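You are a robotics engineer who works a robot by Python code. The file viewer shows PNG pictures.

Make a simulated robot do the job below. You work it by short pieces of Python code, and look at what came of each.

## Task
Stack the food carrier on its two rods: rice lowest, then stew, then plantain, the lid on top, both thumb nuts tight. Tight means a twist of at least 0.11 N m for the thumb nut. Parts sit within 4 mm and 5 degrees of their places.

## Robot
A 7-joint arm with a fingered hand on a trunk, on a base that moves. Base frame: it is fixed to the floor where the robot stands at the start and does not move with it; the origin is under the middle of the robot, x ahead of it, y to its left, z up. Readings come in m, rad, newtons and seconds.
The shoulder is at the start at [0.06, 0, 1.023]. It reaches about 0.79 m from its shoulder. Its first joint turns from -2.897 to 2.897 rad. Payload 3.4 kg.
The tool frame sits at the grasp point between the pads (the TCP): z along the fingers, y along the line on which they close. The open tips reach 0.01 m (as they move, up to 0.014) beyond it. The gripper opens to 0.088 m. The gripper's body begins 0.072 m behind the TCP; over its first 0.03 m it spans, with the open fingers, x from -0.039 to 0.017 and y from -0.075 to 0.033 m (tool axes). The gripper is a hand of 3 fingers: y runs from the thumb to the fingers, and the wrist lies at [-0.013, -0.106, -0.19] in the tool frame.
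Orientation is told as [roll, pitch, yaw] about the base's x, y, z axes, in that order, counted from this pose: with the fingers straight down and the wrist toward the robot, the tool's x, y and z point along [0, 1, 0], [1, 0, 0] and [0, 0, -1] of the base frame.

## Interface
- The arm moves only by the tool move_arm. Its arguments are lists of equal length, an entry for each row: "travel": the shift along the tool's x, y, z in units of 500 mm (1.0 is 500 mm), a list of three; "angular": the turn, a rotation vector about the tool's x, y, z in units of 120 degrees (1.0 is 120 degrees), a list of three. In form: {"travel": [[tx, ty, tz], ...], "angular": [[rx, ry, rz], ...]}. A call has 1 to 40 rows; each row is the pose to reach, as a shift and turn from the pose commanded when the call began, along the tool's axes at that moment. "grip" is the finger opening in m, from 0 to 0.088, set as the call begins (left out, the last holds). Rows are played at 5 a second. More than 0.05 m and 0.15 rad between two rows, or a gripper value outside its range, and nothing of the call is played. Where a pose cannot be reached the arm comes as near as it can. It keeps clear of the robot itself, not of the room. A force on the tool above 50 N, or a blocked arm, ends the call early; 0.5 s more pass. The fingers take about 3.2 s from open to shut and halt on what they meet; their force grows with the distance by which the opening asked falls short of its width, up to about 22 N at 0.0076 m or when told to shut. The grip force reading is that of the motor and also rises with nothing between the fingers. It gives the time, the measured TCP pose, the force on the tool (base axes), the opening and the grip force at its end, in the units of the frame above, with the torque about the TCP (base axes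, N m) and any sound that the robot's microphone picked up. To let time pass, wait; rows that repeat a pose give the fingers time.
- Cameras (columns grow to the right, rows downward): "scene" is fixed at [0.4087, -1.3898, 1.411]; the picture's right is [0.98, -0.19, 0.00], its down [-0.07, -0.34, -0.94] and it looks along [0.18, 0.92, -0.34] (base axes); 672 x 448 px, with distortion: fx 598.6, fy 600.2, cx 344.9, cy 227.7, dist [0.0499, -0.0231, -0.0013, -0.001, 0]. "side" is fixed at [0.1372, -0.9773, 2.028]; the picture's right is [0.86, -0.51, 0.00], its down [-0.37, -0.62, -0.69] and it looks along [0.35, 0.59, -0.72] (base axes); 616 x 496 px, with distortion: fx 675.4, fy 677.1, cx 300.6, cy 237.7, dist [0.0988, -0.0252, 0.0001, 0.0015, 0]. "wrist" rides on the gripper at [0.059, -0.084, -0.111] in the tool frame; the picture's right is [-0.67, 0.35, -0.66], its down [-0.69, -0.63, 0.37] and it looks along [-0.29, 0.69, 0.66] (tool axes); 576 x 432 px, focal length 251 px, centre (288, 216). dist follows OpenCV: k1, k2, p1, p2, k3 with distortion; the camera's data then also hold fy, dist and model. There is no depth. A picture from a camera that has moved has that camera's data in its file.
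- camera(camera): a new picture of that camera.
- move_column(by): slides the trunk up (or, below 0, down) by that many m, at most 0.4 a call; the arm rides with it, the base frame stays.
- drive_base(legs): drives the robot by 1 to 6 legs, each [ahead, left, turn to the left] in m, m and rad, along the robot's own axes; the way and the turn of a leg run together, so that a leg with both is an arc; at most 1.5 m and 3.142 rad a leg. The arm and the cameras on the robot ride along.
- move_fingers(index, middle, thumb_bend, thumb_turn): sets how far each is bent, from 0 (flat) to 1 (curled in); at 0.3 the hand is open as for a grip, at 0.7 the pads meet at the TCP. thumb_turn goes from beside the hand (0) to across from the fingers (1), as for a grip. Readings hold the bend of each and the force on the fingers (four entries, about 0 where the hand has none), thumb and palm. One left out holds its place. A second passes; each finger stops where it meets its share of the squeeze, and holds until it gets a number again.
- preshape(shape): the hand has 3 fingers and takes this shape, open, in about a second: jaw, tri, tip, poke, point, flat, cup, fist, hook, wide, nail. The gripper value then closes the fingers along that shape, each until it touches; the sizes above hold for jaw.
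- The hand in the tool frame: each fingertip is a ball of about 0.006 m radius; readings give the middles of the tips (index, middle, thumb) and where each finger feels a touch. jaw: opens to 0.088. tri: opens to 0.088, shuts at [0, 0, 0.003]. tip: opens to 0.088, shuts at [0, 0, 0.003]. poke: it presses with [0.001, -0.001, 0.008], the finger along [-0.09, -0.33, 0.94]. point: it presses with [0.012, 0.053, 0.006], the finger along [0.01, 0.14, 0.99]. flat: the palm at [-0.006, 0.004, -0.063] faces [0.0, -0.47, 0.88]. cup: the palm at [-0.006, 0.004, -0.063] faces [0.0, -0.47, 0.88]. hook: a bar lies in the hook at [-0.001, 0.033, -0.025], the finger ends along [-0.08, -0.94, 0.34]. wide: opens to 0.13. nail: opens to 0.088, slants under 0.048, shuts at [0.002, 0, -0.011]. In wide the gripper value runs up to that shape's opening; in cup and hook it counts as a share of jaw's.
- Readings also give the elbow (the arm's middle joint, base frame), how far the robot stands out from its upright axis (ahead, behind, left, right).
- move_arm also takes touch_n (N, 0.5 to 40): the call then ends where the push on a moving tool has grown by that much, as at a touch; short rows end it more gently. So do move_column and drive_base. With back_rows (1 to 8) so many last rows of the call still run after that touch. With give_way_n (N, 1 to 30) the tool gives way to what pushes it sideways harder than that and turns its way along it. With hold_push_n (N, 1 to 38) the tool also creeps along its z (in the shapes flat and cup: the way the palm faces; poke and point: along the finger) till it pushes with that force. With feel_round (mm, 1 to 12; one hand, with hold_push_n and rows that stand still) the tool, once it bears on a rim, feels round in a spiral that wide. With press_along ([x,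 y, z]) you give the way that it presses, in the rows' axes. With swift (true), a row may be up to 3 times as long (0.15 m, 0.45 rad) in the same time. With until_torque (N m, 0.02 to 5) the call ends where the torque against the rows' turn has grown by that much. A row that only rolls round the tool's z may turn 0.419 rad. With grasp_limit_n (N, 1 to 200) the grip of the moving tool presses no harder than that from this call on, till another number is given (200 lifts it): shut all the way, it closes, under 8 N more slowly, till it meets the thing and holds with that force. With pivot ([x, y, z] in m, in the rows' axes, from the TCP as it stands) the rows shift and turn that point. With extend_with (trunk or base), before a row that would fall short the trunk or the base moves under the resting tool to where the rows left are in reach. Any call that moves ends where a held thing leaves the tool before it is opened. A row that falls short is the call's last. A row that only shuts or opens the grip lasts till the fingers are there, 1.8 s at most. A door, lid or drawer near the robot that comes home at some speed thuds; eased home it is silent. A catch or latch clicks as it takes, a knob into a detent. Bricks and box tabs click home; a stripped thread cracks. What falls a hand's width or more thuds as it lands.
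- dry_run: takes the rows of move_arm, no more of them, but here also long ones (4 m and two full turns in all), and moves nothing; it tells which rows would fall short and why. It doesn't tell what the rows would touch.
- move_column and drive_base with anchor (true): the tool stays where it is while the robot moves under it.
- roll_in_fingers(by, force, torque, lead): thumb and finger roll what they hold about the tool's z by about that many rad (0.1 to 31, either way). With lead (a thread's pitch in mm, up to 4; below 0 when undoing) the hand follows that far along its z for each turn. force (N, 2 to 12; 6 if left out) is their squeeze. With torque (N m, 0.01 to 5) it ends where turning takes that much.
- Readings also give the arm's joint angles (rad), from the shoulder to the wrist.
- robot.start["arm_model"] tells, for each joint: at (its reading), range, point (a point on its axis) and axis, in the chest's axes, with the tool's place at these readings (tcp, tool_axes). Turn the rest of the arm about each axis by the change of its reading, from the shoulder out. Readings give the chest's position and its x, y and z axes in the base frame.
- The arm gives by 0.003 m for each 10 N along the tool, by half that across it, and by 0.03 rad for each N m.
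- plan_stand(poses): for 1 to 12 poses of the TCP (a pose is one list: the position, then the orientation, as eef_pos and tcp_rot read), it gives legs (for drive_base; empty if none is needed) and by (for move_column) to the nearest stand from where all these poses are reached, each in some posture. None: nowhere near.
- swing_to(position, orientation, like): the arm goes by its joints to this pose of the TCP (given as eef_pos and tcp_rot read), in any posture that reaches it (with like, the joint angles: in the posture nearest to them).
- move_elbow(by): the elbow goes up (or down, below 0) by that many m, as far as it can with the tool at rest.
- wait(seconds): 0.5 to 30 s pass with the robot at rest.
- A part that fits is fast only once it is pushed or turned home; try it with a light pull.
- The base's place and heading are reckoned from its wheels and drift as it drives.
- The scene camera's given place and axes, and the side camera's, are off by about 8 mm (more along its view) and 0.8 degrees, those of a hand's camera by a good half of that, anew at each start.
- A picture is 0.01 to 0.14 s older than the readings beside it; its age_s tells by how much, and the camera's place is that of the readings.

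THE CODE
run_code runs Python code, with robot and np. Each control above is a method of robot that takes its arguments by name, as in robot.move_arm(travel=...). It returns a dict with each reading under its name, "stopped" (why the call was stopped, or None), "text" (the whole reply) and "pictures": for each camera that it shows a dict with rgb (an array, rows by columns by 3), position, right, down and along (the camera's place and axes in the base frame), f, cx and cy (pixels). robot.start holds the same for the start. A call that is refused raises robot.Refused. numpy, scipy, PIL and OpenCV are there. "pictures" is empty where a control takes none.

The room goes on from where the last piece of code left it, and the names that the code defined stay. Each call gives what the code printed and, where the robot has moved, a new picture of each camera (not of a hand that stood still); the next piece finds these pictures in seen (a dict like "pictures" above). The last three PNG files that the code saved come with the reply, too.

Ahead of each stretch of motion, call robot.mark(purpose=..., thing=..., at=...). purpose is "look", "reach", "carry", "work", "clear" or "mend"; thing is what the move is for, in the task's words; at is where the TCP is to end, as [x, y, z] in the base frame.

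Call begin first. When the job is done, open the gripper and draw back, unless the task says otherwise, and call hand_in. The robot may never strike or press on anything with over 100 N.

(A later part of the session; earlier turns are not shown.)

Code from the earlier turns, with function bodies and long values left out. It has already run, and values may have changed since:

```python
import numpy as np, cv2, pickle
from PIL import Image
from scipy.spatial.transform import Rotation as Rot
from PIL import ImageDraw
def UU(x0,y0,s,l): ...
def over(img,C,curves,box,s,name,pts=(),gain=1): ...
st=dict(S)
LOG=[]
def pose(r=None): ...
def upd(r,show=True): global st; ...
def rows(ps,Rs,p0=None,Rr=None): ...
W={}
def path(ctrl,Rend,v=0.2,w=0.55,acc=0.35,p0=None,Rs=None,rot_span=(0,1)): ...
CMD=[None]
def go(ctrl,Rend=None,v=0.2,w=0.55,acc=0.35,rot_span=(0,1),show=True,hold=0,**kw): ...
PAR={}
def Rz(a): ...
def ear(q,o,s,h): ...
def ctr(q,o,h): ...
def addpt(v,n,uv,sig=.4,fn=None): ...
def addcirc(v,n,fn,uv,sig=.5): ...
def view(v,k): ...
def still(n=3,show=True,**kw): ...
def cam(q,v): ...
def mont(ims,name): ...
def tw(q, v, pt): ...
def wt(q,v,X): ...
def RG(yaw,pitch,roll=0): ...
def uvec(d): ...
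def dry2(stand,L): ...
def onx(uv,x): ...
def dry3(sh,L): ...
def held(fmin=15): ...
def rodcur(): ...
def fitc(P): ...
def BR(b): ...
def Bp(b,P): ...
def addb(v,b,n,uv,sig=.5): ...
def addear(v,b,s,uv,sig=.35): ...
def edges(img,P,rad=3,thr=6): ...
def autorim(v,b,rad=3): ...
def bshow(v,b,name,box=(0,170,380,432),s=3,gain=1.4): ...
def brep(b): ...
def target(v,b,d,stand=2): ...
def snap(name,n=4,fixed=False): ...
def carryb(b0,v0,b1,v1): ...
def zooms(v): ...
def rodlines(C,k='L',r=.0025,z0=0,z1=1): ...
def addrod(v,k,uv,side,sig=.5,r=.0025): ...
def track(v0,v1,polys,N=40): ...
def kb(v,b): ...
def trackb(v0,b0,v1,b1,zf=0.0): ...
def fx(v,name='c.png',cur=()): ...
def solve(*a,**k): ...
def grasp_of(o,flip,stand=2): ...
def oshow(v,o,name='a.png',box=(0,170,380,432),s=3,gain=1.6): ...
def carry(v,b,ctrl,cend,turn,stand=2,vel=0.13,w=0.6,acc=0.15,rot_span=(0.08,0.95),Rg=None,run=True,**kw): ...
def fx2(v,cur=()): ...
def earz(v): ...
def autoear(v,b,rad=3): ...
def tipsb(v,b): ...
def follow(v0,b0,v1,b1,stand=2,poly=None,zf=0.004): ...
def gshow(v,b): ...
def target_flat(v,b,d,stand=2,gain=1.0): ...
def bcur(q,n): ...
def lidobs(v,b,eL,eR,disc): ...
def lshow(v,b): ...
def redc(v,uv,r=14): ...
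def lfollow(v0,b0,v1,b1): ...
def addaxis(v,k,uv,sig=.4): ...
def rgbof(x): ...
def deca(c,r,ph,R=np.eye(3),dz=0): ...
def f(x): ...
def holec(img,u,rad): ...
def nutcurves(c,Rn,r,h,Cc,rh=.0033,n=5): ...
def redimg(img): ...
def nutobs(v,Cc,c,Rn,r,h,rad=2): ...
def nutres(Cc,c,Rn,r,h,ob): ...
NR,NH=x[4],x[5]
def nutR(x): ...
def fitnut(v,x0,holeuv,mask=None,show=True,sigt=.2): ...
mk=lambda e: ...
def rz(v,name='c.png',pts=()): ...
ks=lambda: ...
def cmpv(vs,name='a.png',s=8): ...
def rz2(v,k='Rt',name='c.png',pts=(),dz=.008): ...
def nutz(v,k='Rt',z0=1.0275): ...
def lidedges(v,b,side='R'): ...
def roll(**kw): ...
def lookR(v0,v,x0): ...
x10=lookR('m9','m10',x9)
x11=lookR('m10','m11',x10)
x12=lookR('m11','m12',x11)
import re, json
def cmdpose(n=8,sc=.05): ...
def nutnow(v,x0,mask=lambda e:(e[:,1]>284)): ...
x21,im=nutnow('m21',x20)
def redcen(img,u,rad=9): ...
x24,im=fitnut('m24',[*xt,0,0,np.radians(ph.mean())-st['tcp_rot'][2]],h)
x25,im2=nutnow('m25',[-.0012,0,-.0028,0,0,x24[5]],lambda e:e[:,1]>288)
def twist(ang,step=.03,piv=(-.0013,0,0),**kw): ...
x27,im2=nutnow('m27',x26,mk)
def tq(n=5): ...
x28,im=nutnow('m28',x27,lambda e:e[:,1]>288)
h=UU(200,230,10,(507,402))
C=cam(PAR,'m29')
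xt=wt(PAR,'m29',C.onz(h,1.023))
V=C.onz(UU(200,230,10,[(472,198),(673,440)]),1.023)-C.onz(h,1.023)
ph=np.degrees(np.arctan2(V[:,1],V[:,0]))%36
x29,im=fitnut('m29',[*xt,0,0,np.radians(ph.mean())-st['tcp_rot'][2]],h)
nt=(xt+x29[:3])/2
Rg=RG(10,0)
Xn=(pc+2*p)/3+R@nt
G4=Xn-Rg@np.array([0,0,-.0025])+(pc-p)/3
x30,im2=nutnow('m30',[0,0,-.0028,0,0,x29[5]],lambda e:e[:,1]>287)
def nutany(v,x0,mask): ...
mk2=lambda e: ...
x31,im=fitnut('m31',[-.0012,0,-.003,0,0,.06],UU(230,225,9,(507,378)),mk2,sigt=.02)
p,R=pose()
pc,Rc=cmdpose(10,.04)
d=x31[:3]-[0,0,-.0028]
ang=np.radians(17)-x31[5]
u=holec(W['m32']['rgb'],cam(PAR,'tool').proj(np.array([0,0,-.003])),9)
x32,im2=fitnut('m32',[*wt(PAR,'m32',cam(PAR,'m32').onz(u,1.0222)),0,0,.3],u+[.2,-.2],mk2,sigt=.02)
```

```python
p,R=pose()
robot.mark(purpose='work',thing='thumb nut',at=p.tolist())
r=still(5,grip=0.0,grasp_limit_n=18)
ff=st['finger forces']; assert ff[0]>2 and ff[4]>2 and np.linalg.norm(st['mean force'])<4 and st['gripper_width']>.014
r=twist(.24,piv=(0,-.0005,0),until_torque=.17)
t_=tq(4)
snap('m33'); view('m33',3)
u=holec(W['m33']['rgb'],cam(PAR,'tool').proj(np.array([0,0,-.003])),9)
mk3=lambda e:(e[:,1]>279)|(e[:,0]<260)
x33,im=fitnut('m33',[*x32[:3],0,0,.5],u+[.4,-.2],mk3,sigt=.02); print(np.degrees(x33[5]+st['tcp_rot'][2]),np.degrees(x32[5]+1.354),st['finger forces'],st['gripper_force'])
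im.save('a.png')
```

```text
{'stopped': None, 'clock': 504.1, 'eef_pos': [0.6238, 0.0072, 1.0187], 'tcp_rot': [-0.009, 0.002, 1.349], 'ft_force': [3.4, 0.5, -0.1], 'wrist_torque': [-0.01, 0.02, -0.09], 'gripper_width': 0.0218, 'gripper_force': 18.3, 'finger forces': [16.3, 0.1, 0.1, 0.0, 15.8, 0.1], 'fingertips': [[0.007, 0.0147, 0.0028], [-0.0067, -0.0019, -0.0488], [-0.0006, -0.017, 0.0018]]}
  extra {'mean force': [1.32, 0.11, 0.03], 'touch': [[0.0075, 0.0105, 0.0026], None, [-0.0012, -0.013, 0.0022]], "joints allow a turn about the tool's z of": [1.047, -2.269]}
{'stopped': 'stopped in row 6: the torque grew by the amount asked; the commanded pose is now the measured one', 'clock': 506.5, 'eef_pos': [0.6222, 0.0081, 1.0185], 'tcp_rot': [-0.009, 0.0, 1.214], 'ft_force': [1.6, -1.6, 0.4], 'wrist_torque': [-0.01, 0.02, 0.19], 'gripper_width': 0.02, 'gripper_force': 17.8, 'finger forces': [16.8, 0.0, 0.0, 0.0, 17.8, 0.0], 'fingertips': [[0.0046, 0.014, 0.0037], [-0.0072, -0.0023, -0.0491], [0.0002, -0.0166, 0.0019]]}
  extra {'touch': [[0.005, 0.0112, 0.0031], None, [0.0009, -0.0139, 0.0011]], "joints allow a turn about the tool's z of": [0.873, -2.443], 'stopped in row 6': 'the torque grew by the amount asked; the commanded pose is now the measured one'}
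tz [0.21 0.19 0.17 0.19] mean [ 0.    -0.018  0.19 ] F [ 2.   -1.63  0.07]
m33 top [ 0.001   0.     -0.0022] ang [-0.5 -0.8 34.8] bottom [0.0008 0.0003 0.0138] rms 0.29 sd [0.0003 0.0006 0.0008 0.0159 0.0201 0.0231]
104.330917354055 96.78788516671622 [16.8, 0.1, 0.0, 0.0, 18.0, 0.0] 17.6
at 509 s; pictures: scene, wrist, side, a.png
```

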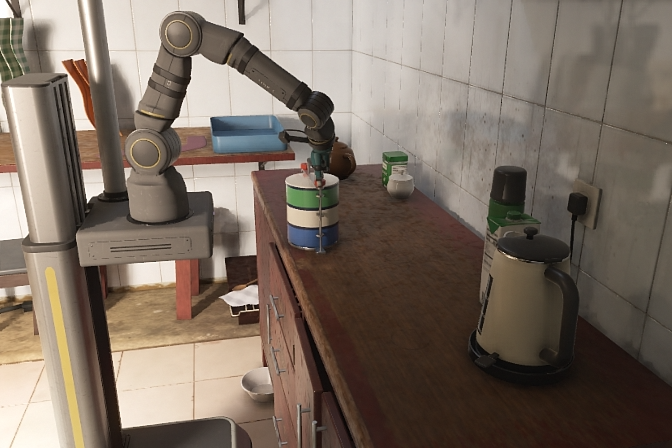

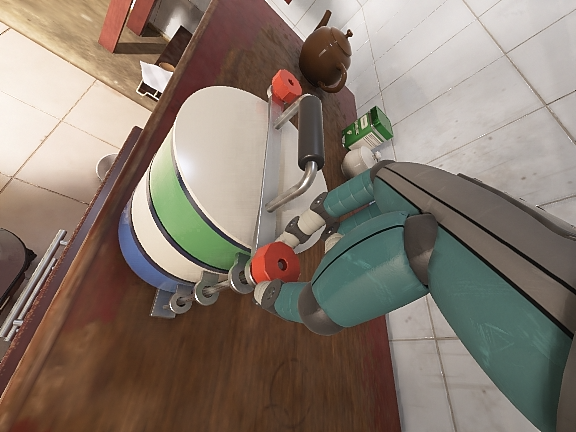

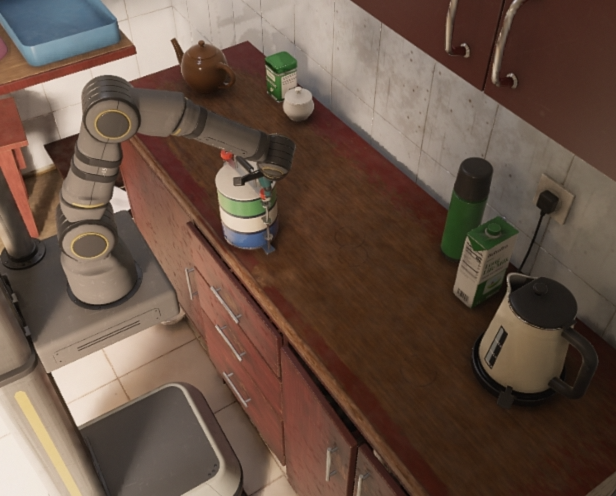

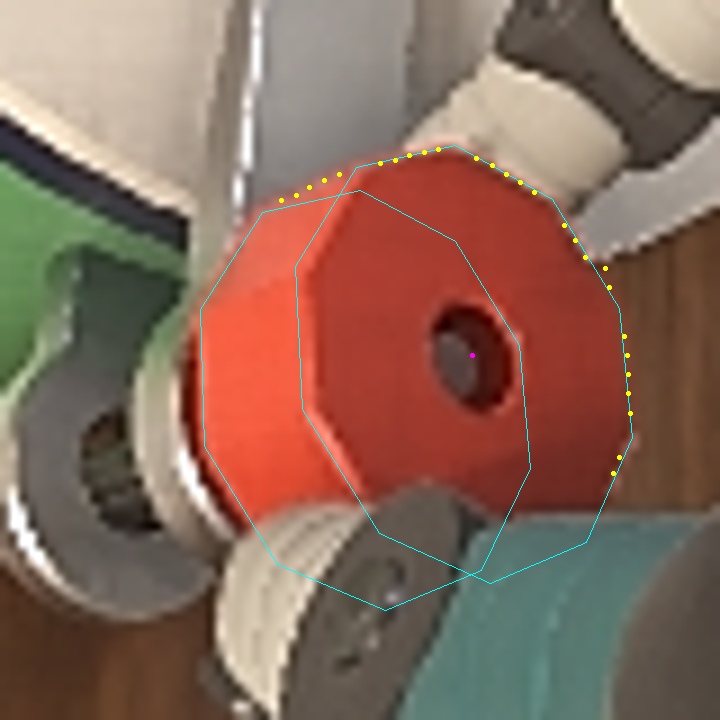

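```python
r=twist(.15,step=.025,piv=(.0007,-.0005,0),until_torque=.08)
t_=tq(4)
snap('m34'); view('m34',3)
u=holec(W['m34']['rgb'],cam(PAR,'tool').proj(x33[:3]),9)
x34,im2=fitnut('m34',[*x33[:3],0,0,x33[5]+.04],u+[.4,-.2],mk3,sigt=.02); print(np.degrees(x34[5]+st['tcp_rot'][2]),st['finger forces'],st['gripper_force'])
mont([im,im2],'a.png')
```

```text
{'stopped': 'stopped in row 4: the torque grew by the amount asked; the commanded pose is now the measured one', 'clock': 509.7, 'eef_pos': [0.6207, 0.0086, 1.0186], 'tcp_rot': [-0.009, 0.002, 1.177], 'ft_force': [1.3, -1.0, 0.7], 'wrist_torque': [-0.03, 0.01, 0.28], 'gripper_width': 0.0184, 'gripper_force': 19.0, 'finger forces': [18.9, 0.1, 0.1, 0.1, 19.7, 0.0], 'fingertips': [[-0.0002, 0.0139, 0.0034], [-0.0072, -0.0023, -0.0491], [0.0002, -0.0166, 0.0019]]}
  extra {'touch': [[0.0, 0.0108, 0.0028], None, [0.0004, -0.0137, 0.0022]], "joints allow a turn about the tool's z of": [0.873, -2.443], 'stopped in row 4': 'the torque grew by the amount asked; the commanded pose is now the measured one'}
tz [0.34 0.29 0.3  0.28] mean [0.005 0.038 0.302] F [-0.37 -0.8   0.01]
m34 top [ 0.0006 -0.0025 -0.0053] ang [ 1.5  0.1 38.6] bottom [ 0.0011 -0.0026  0.0107] rms 0.23 sd [0.0004 0.0006 0.0008 0.0143 0.017  0.0181]
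105.9994447757983 [18.5, 0.0, 0.1, 0.0, 19.4, 0.0] 17.8
at 512 s; pictures: scene, wrist, side, a.png
```

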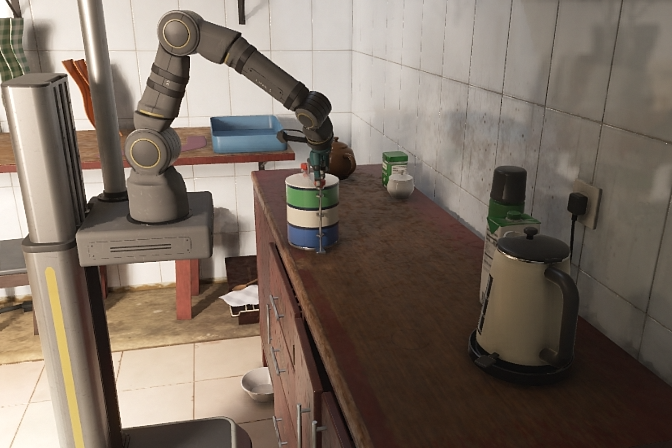

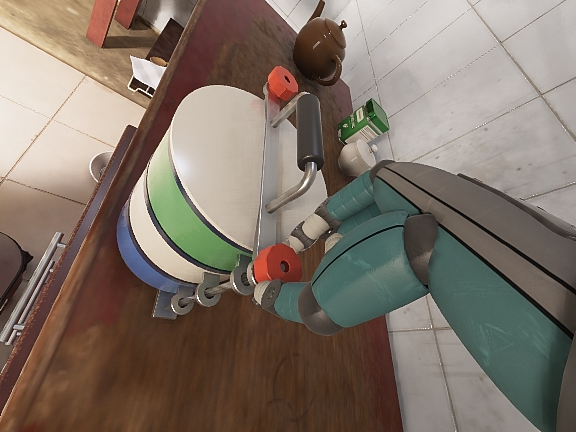

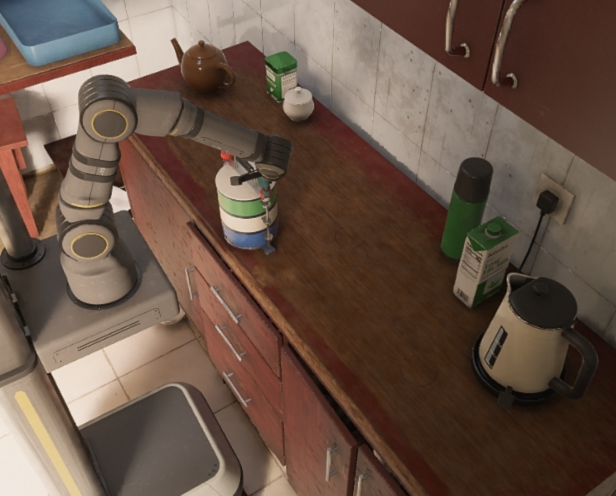

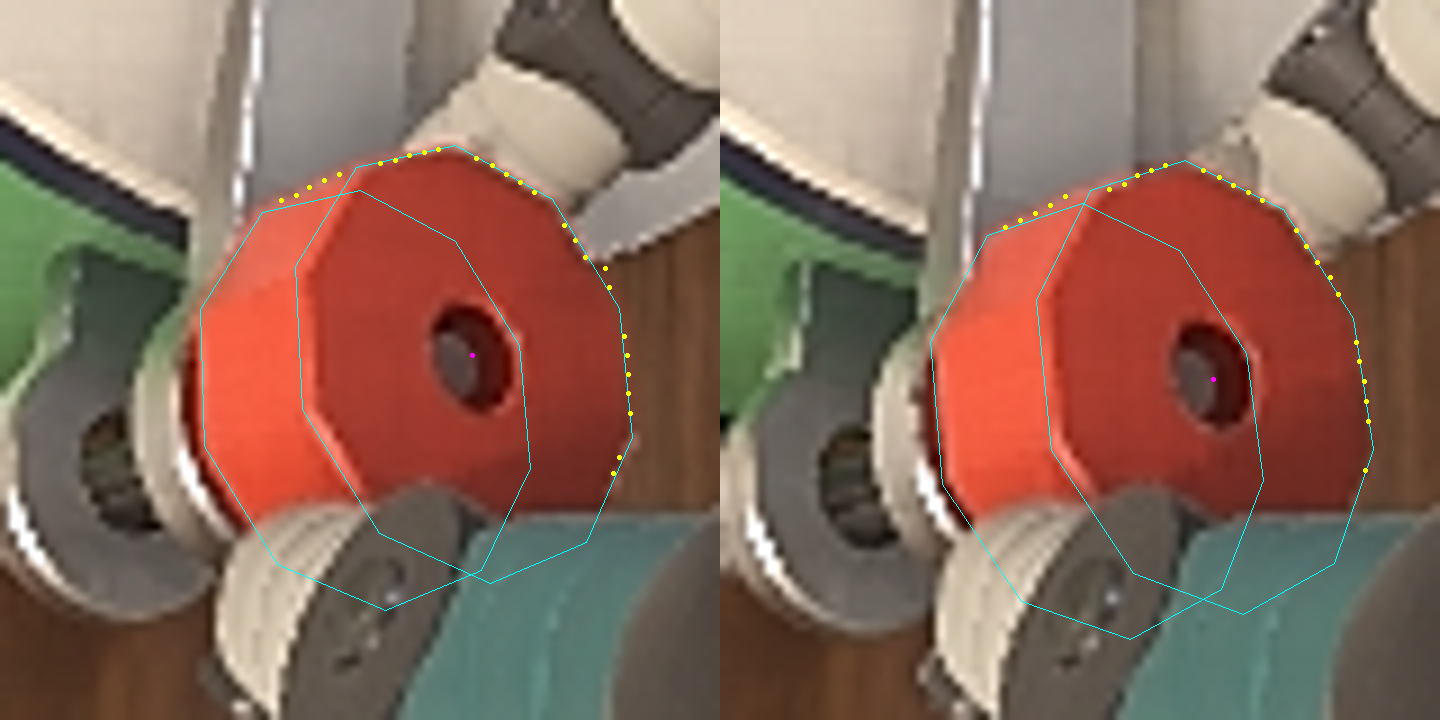

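```python
p,R=pose()
END=np.array([.56,-.04,1.16])
robot.mark(purpose='clear',thing='thumb nut',at=END.tolist())
r=still(1,grip=.038); print(r['text'])
snap('m35',6,fixed=True); view('m35',3)
u=holec(W['m35']['rgb'],cam(PAR,'tool').proj(x33[:3]),9)
x35,im3=fitnut('m35',[*wt(PAR,'m35',cam(PAR,'m35').onz(u,1.0222)),0,0,x34[5]],u+[.4,-.2],mk2,sigt=.02); print(np.degrees(x35[5]+st['tcp_rot'][2]))
mont([im2,im3],'a.png')
```

```text
{'stopped': None, 'clock': 513.1, 'eef_pos': [0.6209, 0.0087, 1.0186], 'tcp_rot': [-0.008, 0.002, 1.167], 'ft_force': [-0.2, 0.3, 0.6], 'wrist_torque': [-0.04, 0.02, 0.01], 'gripper_width': 0.0383, 'gripper_force': 0.1, 'finger forces': [0.0, 0.0, 0.0, 0.1, 0.0, 0.1], 'fingertips': [[0.0, 0.0252, 0.0025], [-0.0069, -0.0031, -0.0401], [0.0001, -0.0254, 0.0021]]}
  extra {'mean force': [-0.28, -0.26, 0.04], "joints allow a turn about the tool's z of": [0.873, -2.443]}
clock: 513.1
eef_pos: [0.6209, 0.0087, 1.0186]
tcp_rot: [-0.008, 0.002, 1.167]
ft_force: [-0.2, 0.3, 0.6]
mean force: [-0.28, -0.26, 0.04]
wrist_torque: [-0.04, 0.02, 0.01]
gripper_width: 0.0383
gripper_force: 0.1
shape: tip
bend: [0.52, 0.93, 0.53, 1.0]
finger forces: [0.0, 0.0, 0.0, 0.1, 0.0, 0.1]
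fingertips: [[0.0, 0.0252, 0.0025], [-0.0069, -0.0031, -0.0401], [0.0001, -0.0254, 0.0021]]
joint angles: [0.218, 0.222, -0.059, 1.969, 0.794, 1.016, -1.901]
elbow: [0.327, -0.0159, 1.3622]
joints allow a turn about the tool's z of: [0.873, -2.443]
trunk travel left (down, up): [-0.588, 0.002]
robot x, y, heading: [0.1803, 0.0058, -0.005]
stands out: [0.477, 0.26, 0.27, 0.271]
chest position: [0.1802, 0.0046, 1.1143]
chest axes: [[1.0, 0.0003, 0.0003], [-0.0003, 1.0, -0.0004], [-0.0003, 0.0004, 1.0]]
m35 top [-0.0001 -0.0012 -0.0037] ang [ 0.3 -1.4 38.3] bottom [ 0.     -0.0009  0.0123] rms 0.29 sd [0.0002 0.0003 0.0005 0.016  0.0132 0.0203]
105.15257240136401
at 513 s; pictures: scene, wrist, side, a.png
```

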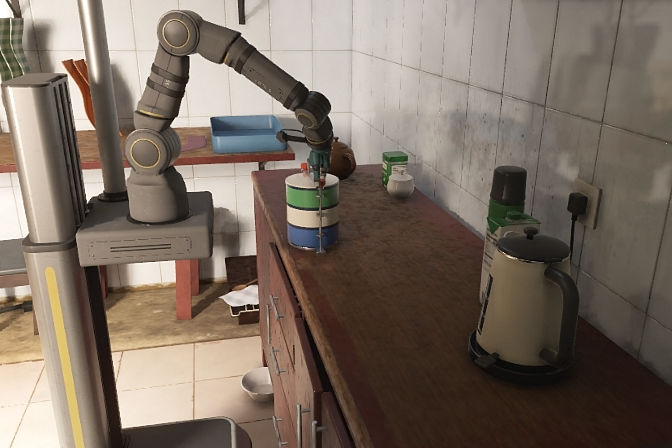

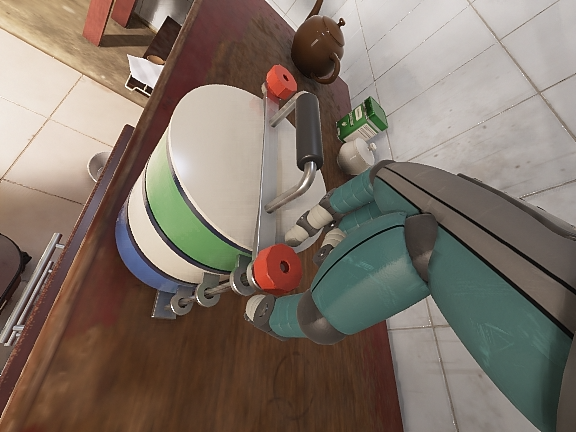

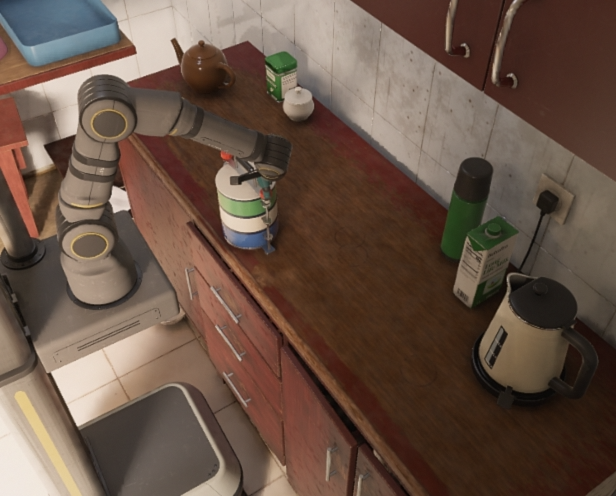

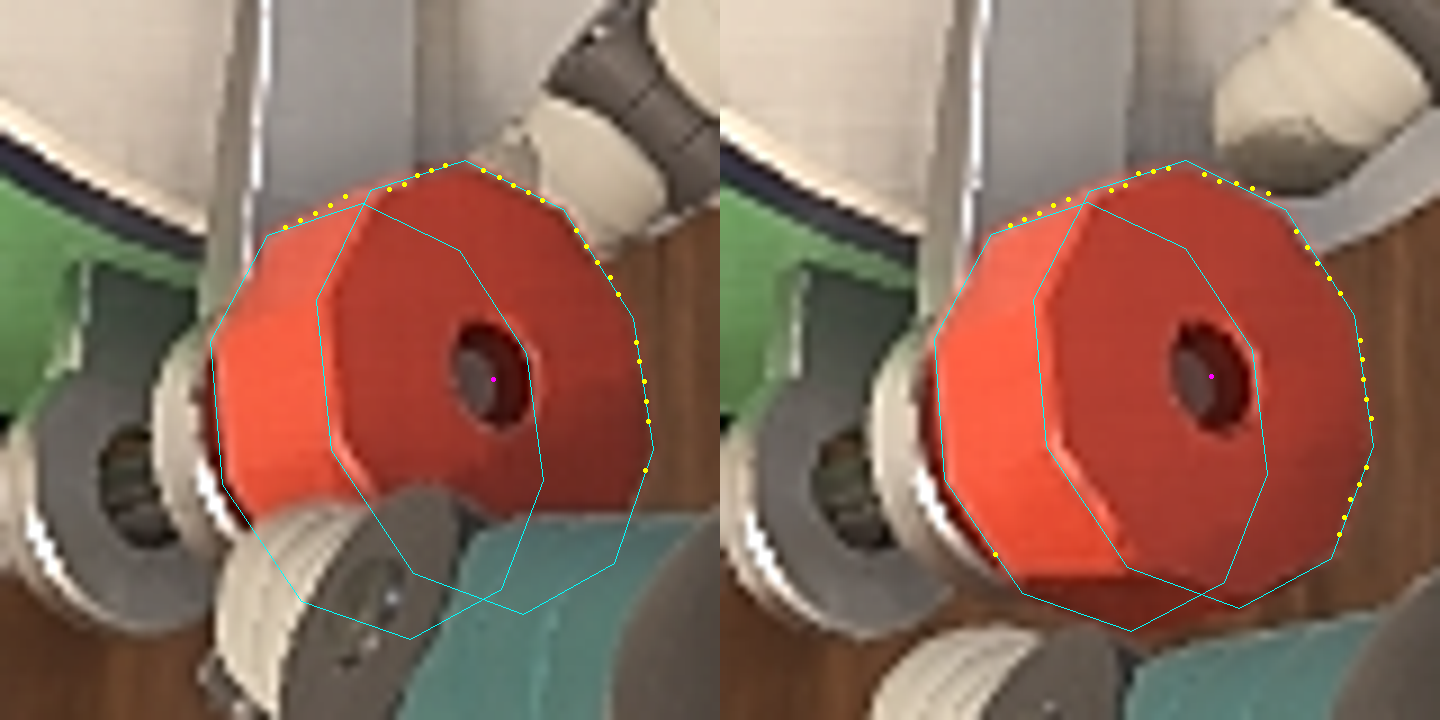

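```python
T=cam(PAR,'tool'); ims=[]
from scipy.ndimage import map_coordinates
SET=[('m10',x10),('m11',x11),('m12',x12),('m30',x30),('m31',x31),('m35',x35),('m21',x21),('m25',x25),('m27',x27),('m28',x28)]
M=Image.new('RGB',(1500,700))
for i,(v,x_) in enumerate(SET):
    u=T.proj(x_[:3]); du=T.proj(x_[:3]-[0,0,.001])-u; pm=np.linalg.norm(du); e=du/pm; n=np.array([-e[1],e[0]])
    s=np.arange(-8,8.01,.1); G=u+s[:,None,None]*e+np.array([-1.5,-.75,0,.75,1.5])[None,:,None]*n-.5
    f=W[v]['rgb'].astype(float); pr=np.stack([map_coordinates(f[...,c],[G[...,1],G[...,0]],order=3).mean(1) for c in range(3)],1)
    red=pr[:,0]-pr[:,1]; g=(pr[:,1]+pr[:,2])/2
    def cross(y,lo,hi,lev):
        m=np.where((s>=lo)&(s<=hi))[0]; k=[j for j in m[:-1] if (y[j]-lev)*(y[j+1]-lev)<=0]; j=k[0]; return s[j]+.1*(lev-y[j])/(y[j+1]-y[j])
    try:
        near=cross(red,-7,-2,(red[s<-6.5].mean()+red[(s>-3)&(s<-1.5)].mean())/2)
        far=cross(pr[:,0],3,7,(pr[s>6.5,0].mean()+pr[(s>2)&(s<3),0].mean())/2)
        tip=cross(g,-2.5,3.5,(g[(s>-3)&(s<-2)].mean()+g[(s>1.5)&(s<3.2)].min())/2)
        print(v,'near %.2f far %.2f tip edge %.2f -> rel mm %.2f'%(near,far,tip,(tip-(near+far)/2)/pm))
    except Exception as ex: print(v,ex)
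    x0,y0=int(u[0])-7,int(u[1])-8
    im=over(W[v]['rgb'],T,[],(x0,y0,x0+15,y0+17),20,None,[],1.8); ImageDraw.Draw(im).text((5,5),v); M.paste(im,(300*(i%5),350*(i//5)))
M.save('a.png')
```

```text
m10 near -4.30 far 4.28 tip edge -0.36 -> rel mm -0.28
m11 near -4.34 far 3.65 tip edge 0.53 -> rel mm 0.69
m12 near -3.90 far 4.15 tip edge 0.05 -> rel mm -0.06
m30 near -4.24 far 4.01 tip edge 0.00 -> rel mm 0.09
m31 near -4.49 far 3.61 tip edge -0.18 -> rel mm 0.20
m35 near -4.36 far 3.98 tip edge 0.14 -> rel mm 0.26
m21 near -4.38 far 4.01 tip edge -0.21 -> rel mm -0.02
m25 near -4.18 far 4.20 tip edge 0.08 -> rel mm 0.05
m27 near -4.10 far 4.30 tip edge 0.52 -> rel mm 0.33
m28 near -4.21 far 4.00 tip edge 0.14 -> rel mm 0.19
at 513 s; pictures: a.png
```

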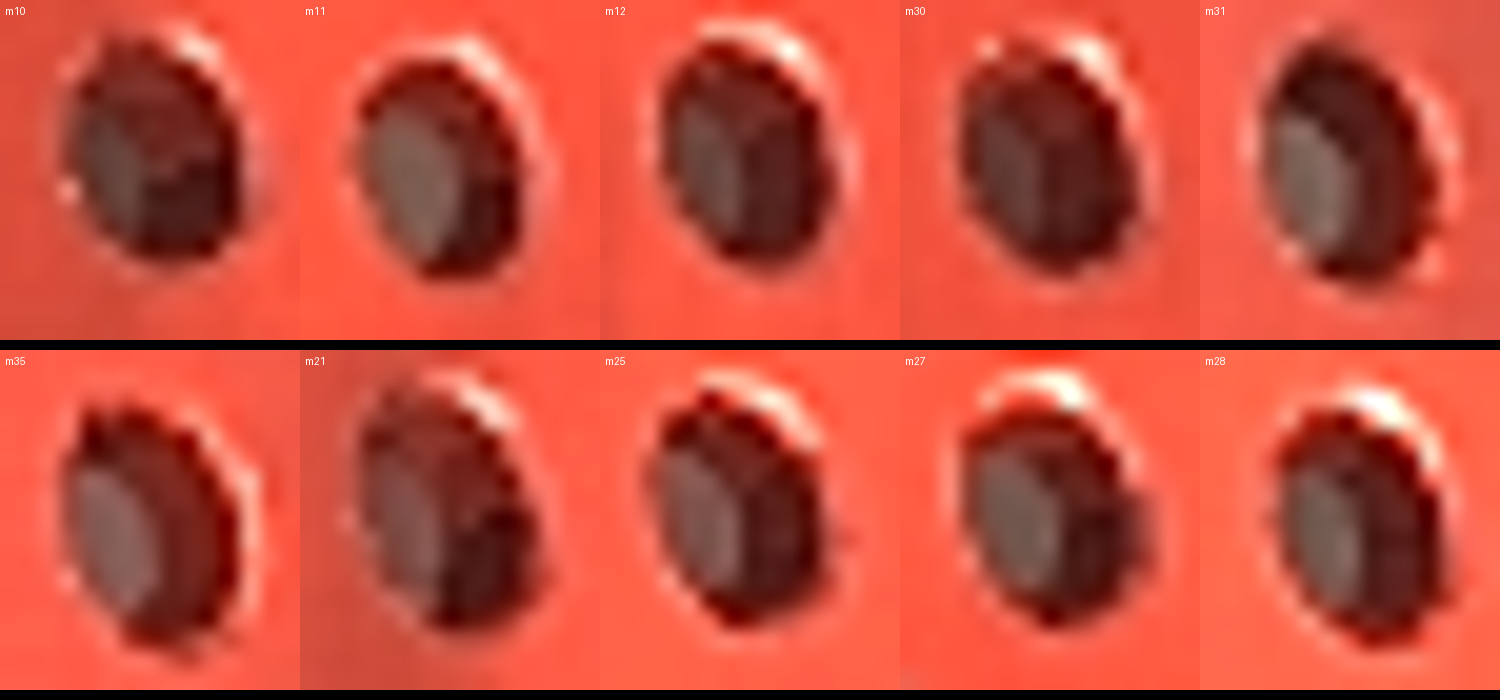

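```python
p,R=pose(); pc,Rc=cmdpose(16,.05); assert np.linalg.norm(pc-p)<.004 and np.linalg.norm(Rot.from_matrix(Rc@R.T).as_rotvec())<.03; CMD[0]=(pc,Rc)
Hv=np.array([.6045,.1740,1.056])
ctrl=[pc+[0,0,.068],[.612,.09,1.090],Hv+[0,0,.033],Hv]
ps,RR=path(ctrl,RG(8,0),.12,.6,.3,pc,Rc,(.15,.95)); assert all(q[2]>1.076 for q in ps if .025<q[1]<.158)
t=robot.dry_run(**rows(ps,RR,pc,Rc))['text']; assert t.startswith('every'),t
robot.mark(purpose='reach',thing='thumb nut',at=[Hv[0],Hv[1],1.020])
r=go(ctrl,RG(8,0),v=.12,w=.6,acc=.3,rot_span=(.15,.95))
assert r['stopped'] is None and np.linalg.norm(pose()[0]-Hv)<.006
r=robot.preshape(shape='jaw'); upd(r)
snap('m36',1); view('m36',3)
u=holec(W['m36']['rgb'],cam(PAR,'tool').proj(x24[:3]),10)
x36,im=fitnut('m36',[*wt(PAR,'m36',cam(PAR,'m36').onz(u,1.0228)),0,0,np.radians(19)-st['tcp_rot'][2]],u+[.2,-.2],lambda e:e[:,0]<232,sigt=.02)
p,R=pose(); print('angle',np.degrees(x36[5]+st['tcp_rot'][2]),'nut',p+R@x36[:3],Hv+R@x36[:3],st['joint angles'])
over(W['m36']['rgb'],cam(PAR,'tool'),[deca(x36[:3],NR,0,nutR(x36))],(200,230,300,320),9,'a.png',[],1.2)
```

```text
cmd [0.6214 0.0087 1.019 ] minus meas [0.0005 0.     0.0004] rot diff [-0.0027  0.0022  0.0011] rms 0.0006735250874107827
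{'stopped': None, 'clock': 516.1, 'eef_pos': [0.6047, 0.1747, 1.0575], 'tcp_rot': [0.0, -0.008, 0.139], 'ft_force': [0.4, 0.3, 0.4], 'wrist_torque': [0.01, 0.01, 0.02], 'gripper_width': 0.0387, 'gripper_force': 0.1, 'finger forces': [0.0, 0.1, 0.1, 0.1, 0.0, 0.0], 'fingertips': [[0.0, 0.0252, 0.0025], [-0.0069, -0.0031, -0.0401], [0.0001, -0.0254, 0.0021]]}
  extra {"joints allow a turn about the tool's z of": [2.443, 0.0]}
{'stopped': None, 'clock': 517.0, 'eef_pos': [0.6047, 0.1746, 1.0574], 'tcp_rot': [0.003, -0.008, 0.135], 'ft_force': [-0.7, -0.3, -0.5], 'wrist_torque': [-0.01, -0.01, 0.01], 'gripper_width': 0.0803, 'gripper_force': 0.1, 'finger forces': [0.0, 0.0, 0.0, 0.0, 0.0, 0.0], 'fingertips': [[0.0046, 0.0493, 0.002], [-0.0086, 0.0419, 0.0044], [0.0003, -0.0489, 0.0019]]}
m36 top [-0.0004 -0.0002  0.0327] ang [ 1.4  0.8 12.7] bottom [-0.0001 -0.0004  0.0487] rms 0.33 sd [0.0002 0.0002 0.0003 0.0125 0.0139 0.0165]
angle 20.44223426781964 nut [0.6048 0.1743 1.0247] [0.6046 0.1737 1.0233] [0.291, -0.115, 0.75, 2.197, -0.309, 0.426, 0.588]
at 517 s; pictures: scene, wrist, side, a.png
```

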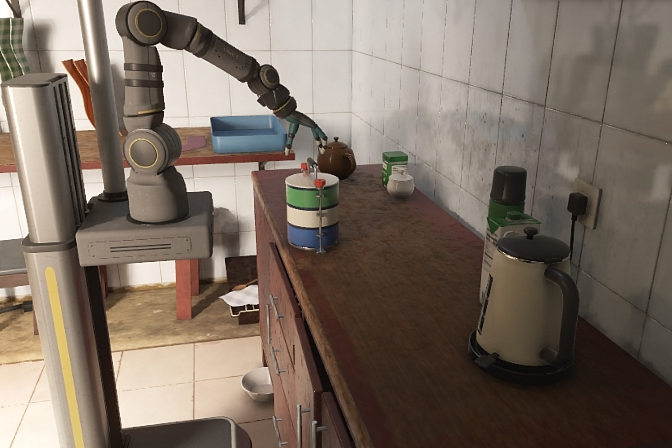

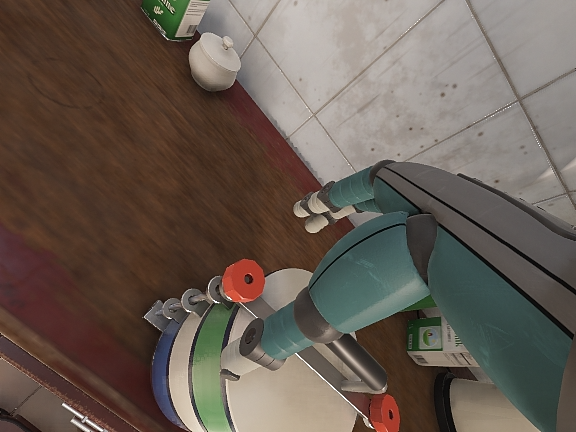

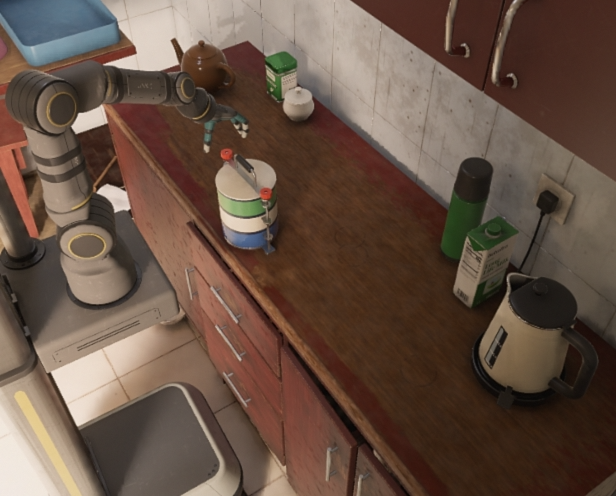

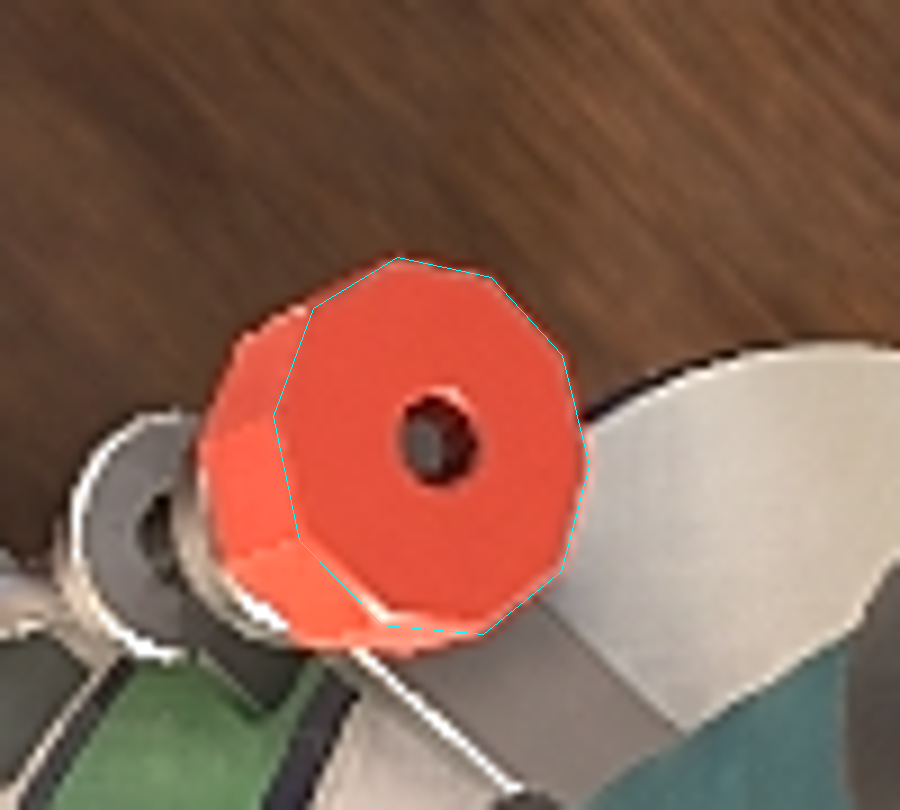

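```python
G5=np.array([.6051,.1746,1.0202])
robot.mark(purpose='reach',thing='thumb nut',at=G5.tolist())
r=go([G5],RG(8,0),v=.035,grip=.036)
snap('m37',2); view('m37',3)
x37,im=nutnow('m37',[-.0012,0,-.0028,0,0,x36[5]],lambda e:(e[:,1]>288)|(e[:,0]<258)); im.save('a.png')
assert -.0032<x37[0]<.0006 and abs(x37[1]-.0005)<.0025 and abs(x37[2]+.003)<.002
robot.mark(purpose='work',thing='thumb nut',at=G5.tolist())
r=still(4,grip=0.0,grasp_limit_n=20)
ff=st['finger forces']; assert ff[0]>1.5 and ff[1]>1.5 and ff[4]>5 and np.linalg.norm(st['mean force'])<4
r=twist(.33,piv=(-.0013,.006,0),until_torque=.18)
t_=tq(3)
snap('m38',2); view('m38',3)
x38,im2=nutnow('m38',[*x37[:3],0,0,np.radians(19)-st['tcp_rot'][2]],mk); mont([im,im2],'a.png')
for v,x_ in(('m37',x37),('m38',x38)): print(v,'nut angle in room',np.degrees(x_[5]+np.arctan2(W[v]['Rt'][1,1],W[v]['Rt'][0,1])).round(1))
```

```text
{'stopped': None, 'clock': 520.3, 'eef_pos': [0.6053, 0.1747, 1.0202], 'tcp_rot': [0.004, -0.008, 0.139], 'ft_force': [0.4, -0.3, -0.1], 'wrist_torque': [0.01, -0.03, 0.01], 'gripper_width': 0.0358, 'gripper_force': 0.0, 'finger forces': [0.0, 0.0, 0.0, 0.0, 0.0, 0.1], 'fingertips': [[0.0049, 0.0227, 0.003], [-0.0089, 0.0245, 0.003], [-0.0006, -0.0251, 0.0019]]}
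  extra {"joints allow a turn about the tool's z of": [2.967, 0.0]}
m37 top [-0.0016 -0.001  -0.0049] ang [-1.2 -1.8 11.1] bottom [-0.0019 -0.0005  0.0111] rms 0.39 sd [0.0002 0.0002 0.0003 0.0123 0.0147 0.0201]
{'stopped': None, 'clock': 522.0, 'eef_pos': [0.6054, 0.1749, 1.0202], 'tcp_rot': [0.004, -0.008, 0.136], 'ft_force': [0.7, 2.4, -0.7], 'wrist_torque': [0.02, 0.01, -0.04], 'gripper_width': 0.0195, 'gripper_force': 14.0, 'finger forces': [7.6, 4.2, 0.0, 0.0, 11.4, 0.0], 'fingertips': [[0.0054, 0.0151, 0.0027], [-0.01, 0.0156, 0.0029], [0.0013, -0.0159, 0.0012]]}
  extra {'mean force': [0.24, 0.65, 0.16], 'touch': [[0.0045, 0.0127, 0.0024], [-0.0081, 0.0121, 0.0027], [-0.0009, -0.0124, 0.0022]], "joints allow a turn about the tool's z of": [2.967, 0.0]}
{'stopped': None, 'clock': 525.4, 'eef_pos': [0.6062, 0.1779, 1.0202], 'tcp_rot': [0.006, -0.003, -0.184], 'ft_force': [2.6, 2.6, 0.6], 'wrist_torque': [-0.02, -0.04, 0.21], 'gripper_width': 0.0184, 'gripper_force': 20.0, 'finger forces': [12.8, 8.4, 0.1, 0.1, 14.8, 0.0], 'fingertips': [[0.0043, 0.0125, 0.0034], [-0.0082, 0.0176, 0.003], [-0.0005, -0.0152, 0.0013]]}
  extra {'touch': [[0.0037, 0.011, 0.0034], [-0.0071, 0.0126, 0.0032], [-0.0022, -0.0105, 0.0017]], "joints allow a turn about the tool's z of": [2.793, -0.349]}
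tz [0.21 0.25 0.24] mean [-0.003 -0.01   0.233] F [2.34 3.21 0.24]
m38 top [ 0.0008 -0.0094 -0.0138] ang [ 2.7 -1.7 38.4] bottom [ 0.0016 -0.0089  0.0022] rms 0.66 sd [0.0006 0.0012 0.0016 0.0343 0.0308 0.0242]
m37 nut angle in room 19.1
m38 nut angle in room 27.8
at 527 s; pictures: scene, wrist, side, a.png
```

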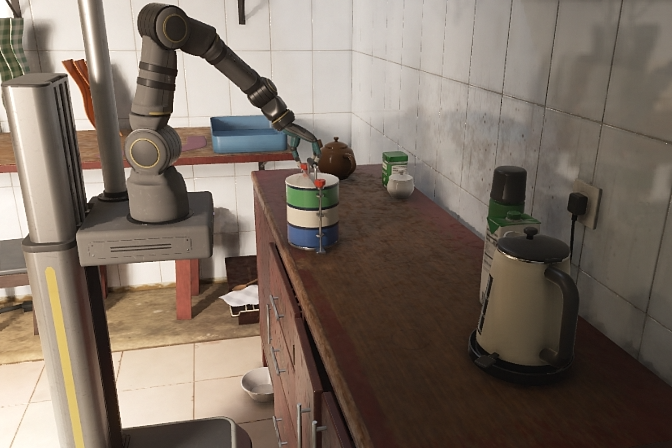

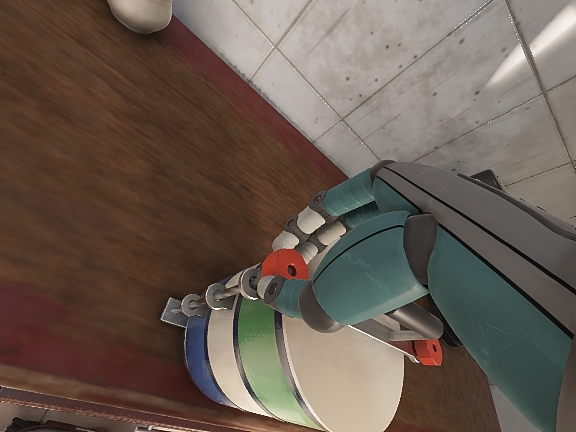

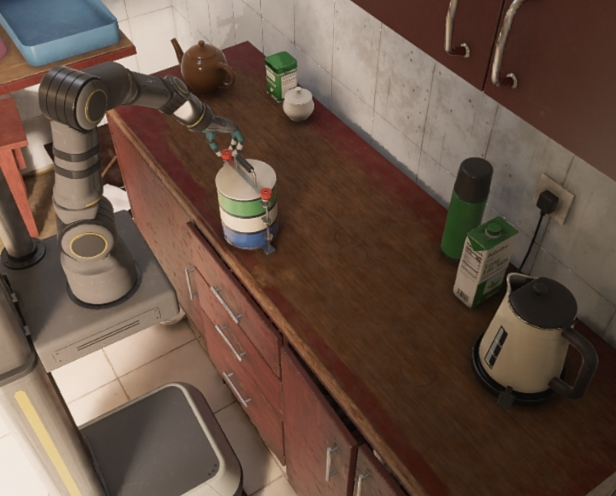

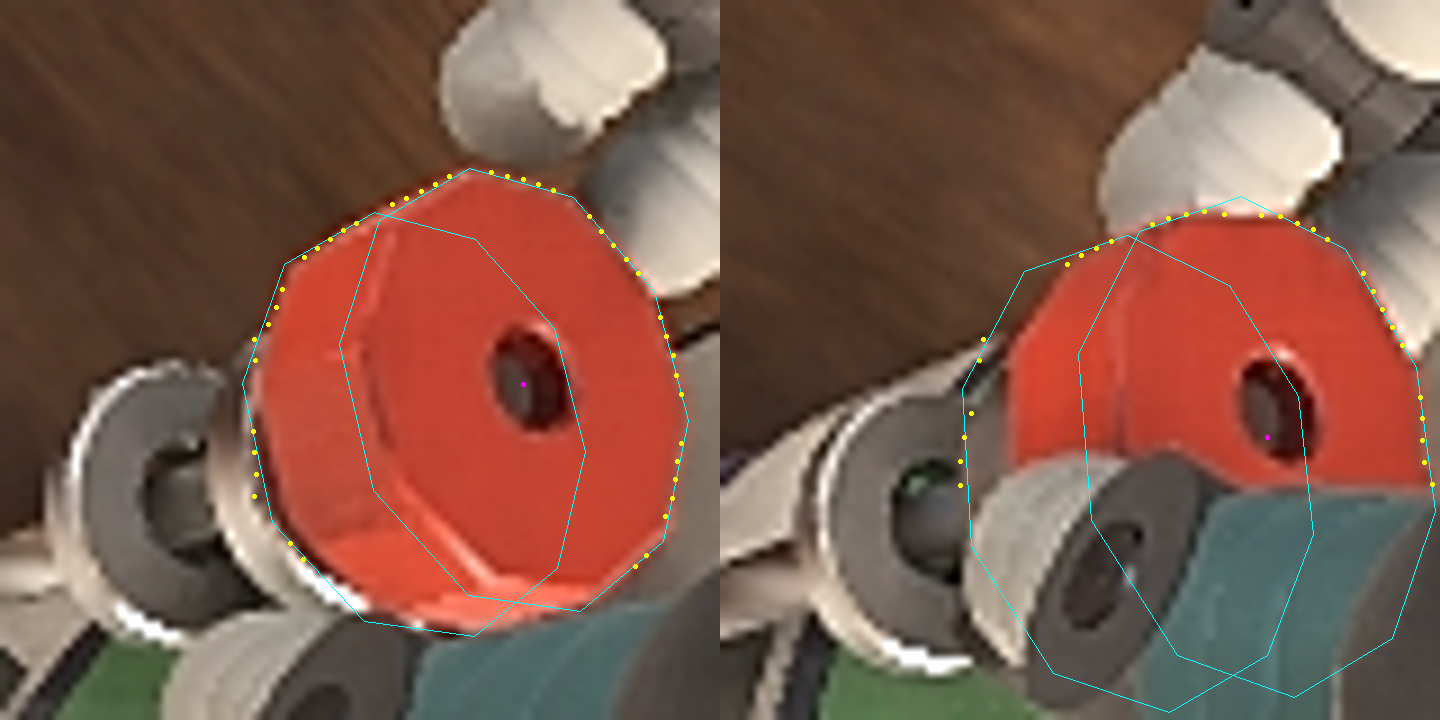

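```python
END=np.array([.53,.13,1.13])
robot.mark(purpose='clear',thing='thumb nut',at=END.tolist())
r=still(1,grip=.04)
assert st['gripper_width']>.032 and max(st['finger forces'])<.5
snap('m39',2); view('m39',3)
p,R=pose(); CMD[0]=None
ctrl=[p+[0,0,.085],END]
ps,RR=path(ctrl,R,.15,.55,.3); t=robot.dry_run(**rows(ps,RR))['text']; assert t.startswith('every'),t
r=go(ctrl,R,v=.15,acc=.3,grip=.08)
snap('fin',8,fixed=True); view('fin',3)
u=holec(W['m39']['rgb'],cam(PAR,'tool').proj(np.array([-.004,-.001,-.003])),9)
x39,im=fitnut('m39',[*wt(PAR,'m39',cam(PAR,'m39').onz(u,1.0228)),0,0,np.radians(26)],u+[.2,-.2],lambda e:(e[:,1]>284)|(e[:,0]<266),sigt=.02); print('left nut angle',np.degrees(x39[5]+np.arctan2(W['m39']['Rt'][1,1],W['m39']['Rt'][0,1])))
mont([over(W['fin']['scene']['rgb'],None,[],(265,145,365,260),8,None,[],1.3),over(W['fin']['side']['rgb'],None,[],(205,140,295,255),8,None,[],1.3)],'a.png')
over(W['fin']['rgb'],None,[],(0,0,576,432),2,'b.png',[],1.2)
M=Image.new('RGB',(1344,944))
for i,src in enumerate((robot.start['pictures'],W['fin'])):
    M.paste(Image.fromarray(np.asarray(src['scene']['rgb']).astype(np.uint8)),(672*i,0)); M.paste(Image.fromarray(np.asarray(src['side']['rgb']).astype(np.uint8)),(672*i,448))
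M.save('c.png')
```

```text
{'stopped': None, 'clock': 529.2, 'eef_pos': [0.6064, 0.1782, 1.0187], 'tcp_rot': [0.004, -0.006, -0.175], 'ft_force': [-0.7, -0.2, 0.0], 'wrist_torque': [-0.02, -0.01, 0.0], 'gripper_width': 0.04, 'gripper_force': 0.0, 'finger forces': [0.0, 0.0, 0.0, 0.1, 0.0, 0.1], 'fingertips': [[0.005, 0.0256, 0.0033], [-0.0107, 0.0265, 0.0035], [0.0001, -0.0267, 0.002]]}
  extra {'mean force': [0.56, 0.09, -0.26], "joints allow a turn about the tool's z of": [2.618, -0.349]}
{'stopped': None, 'clock': 531.2, 'eef_pos': [0.5312, 0.1296, 1.1321], 'tcp_rot': [0.006, -0.005, -0.192], 'ft_force': [-0.3, -0.2, -0.2], 'wrist_torque': [0.02, 0.02, 0.02], 'gripper_width': 0.0798, 'gripper_force': 0.1, 'finger forces': [0.0, 0.0, 0.0, 0.1, 0.0, 0.0], 'fingertips': [[0.0055, 0.0456, 0.0024], [-0.009, 0.046, 0.0038], [0.0004, -0.0466, 0.0024]]}
  extra {"joints allow a turn about the tool's z of": [2.269, -3.491]}
m39 top [-0.0053  0.0004 -0.0041] ang [ 1.1  1.5 29.9] bottom [-0.005  -0.      0.0119] rms 0.13 sd [0.0002 0.0004 0.0005 0.0128 0.0134 0.017 ]
left nut angle 19.844630468046297
at 531 s; pictures: scene, wrist, side, a.png, b.png, c.png
```

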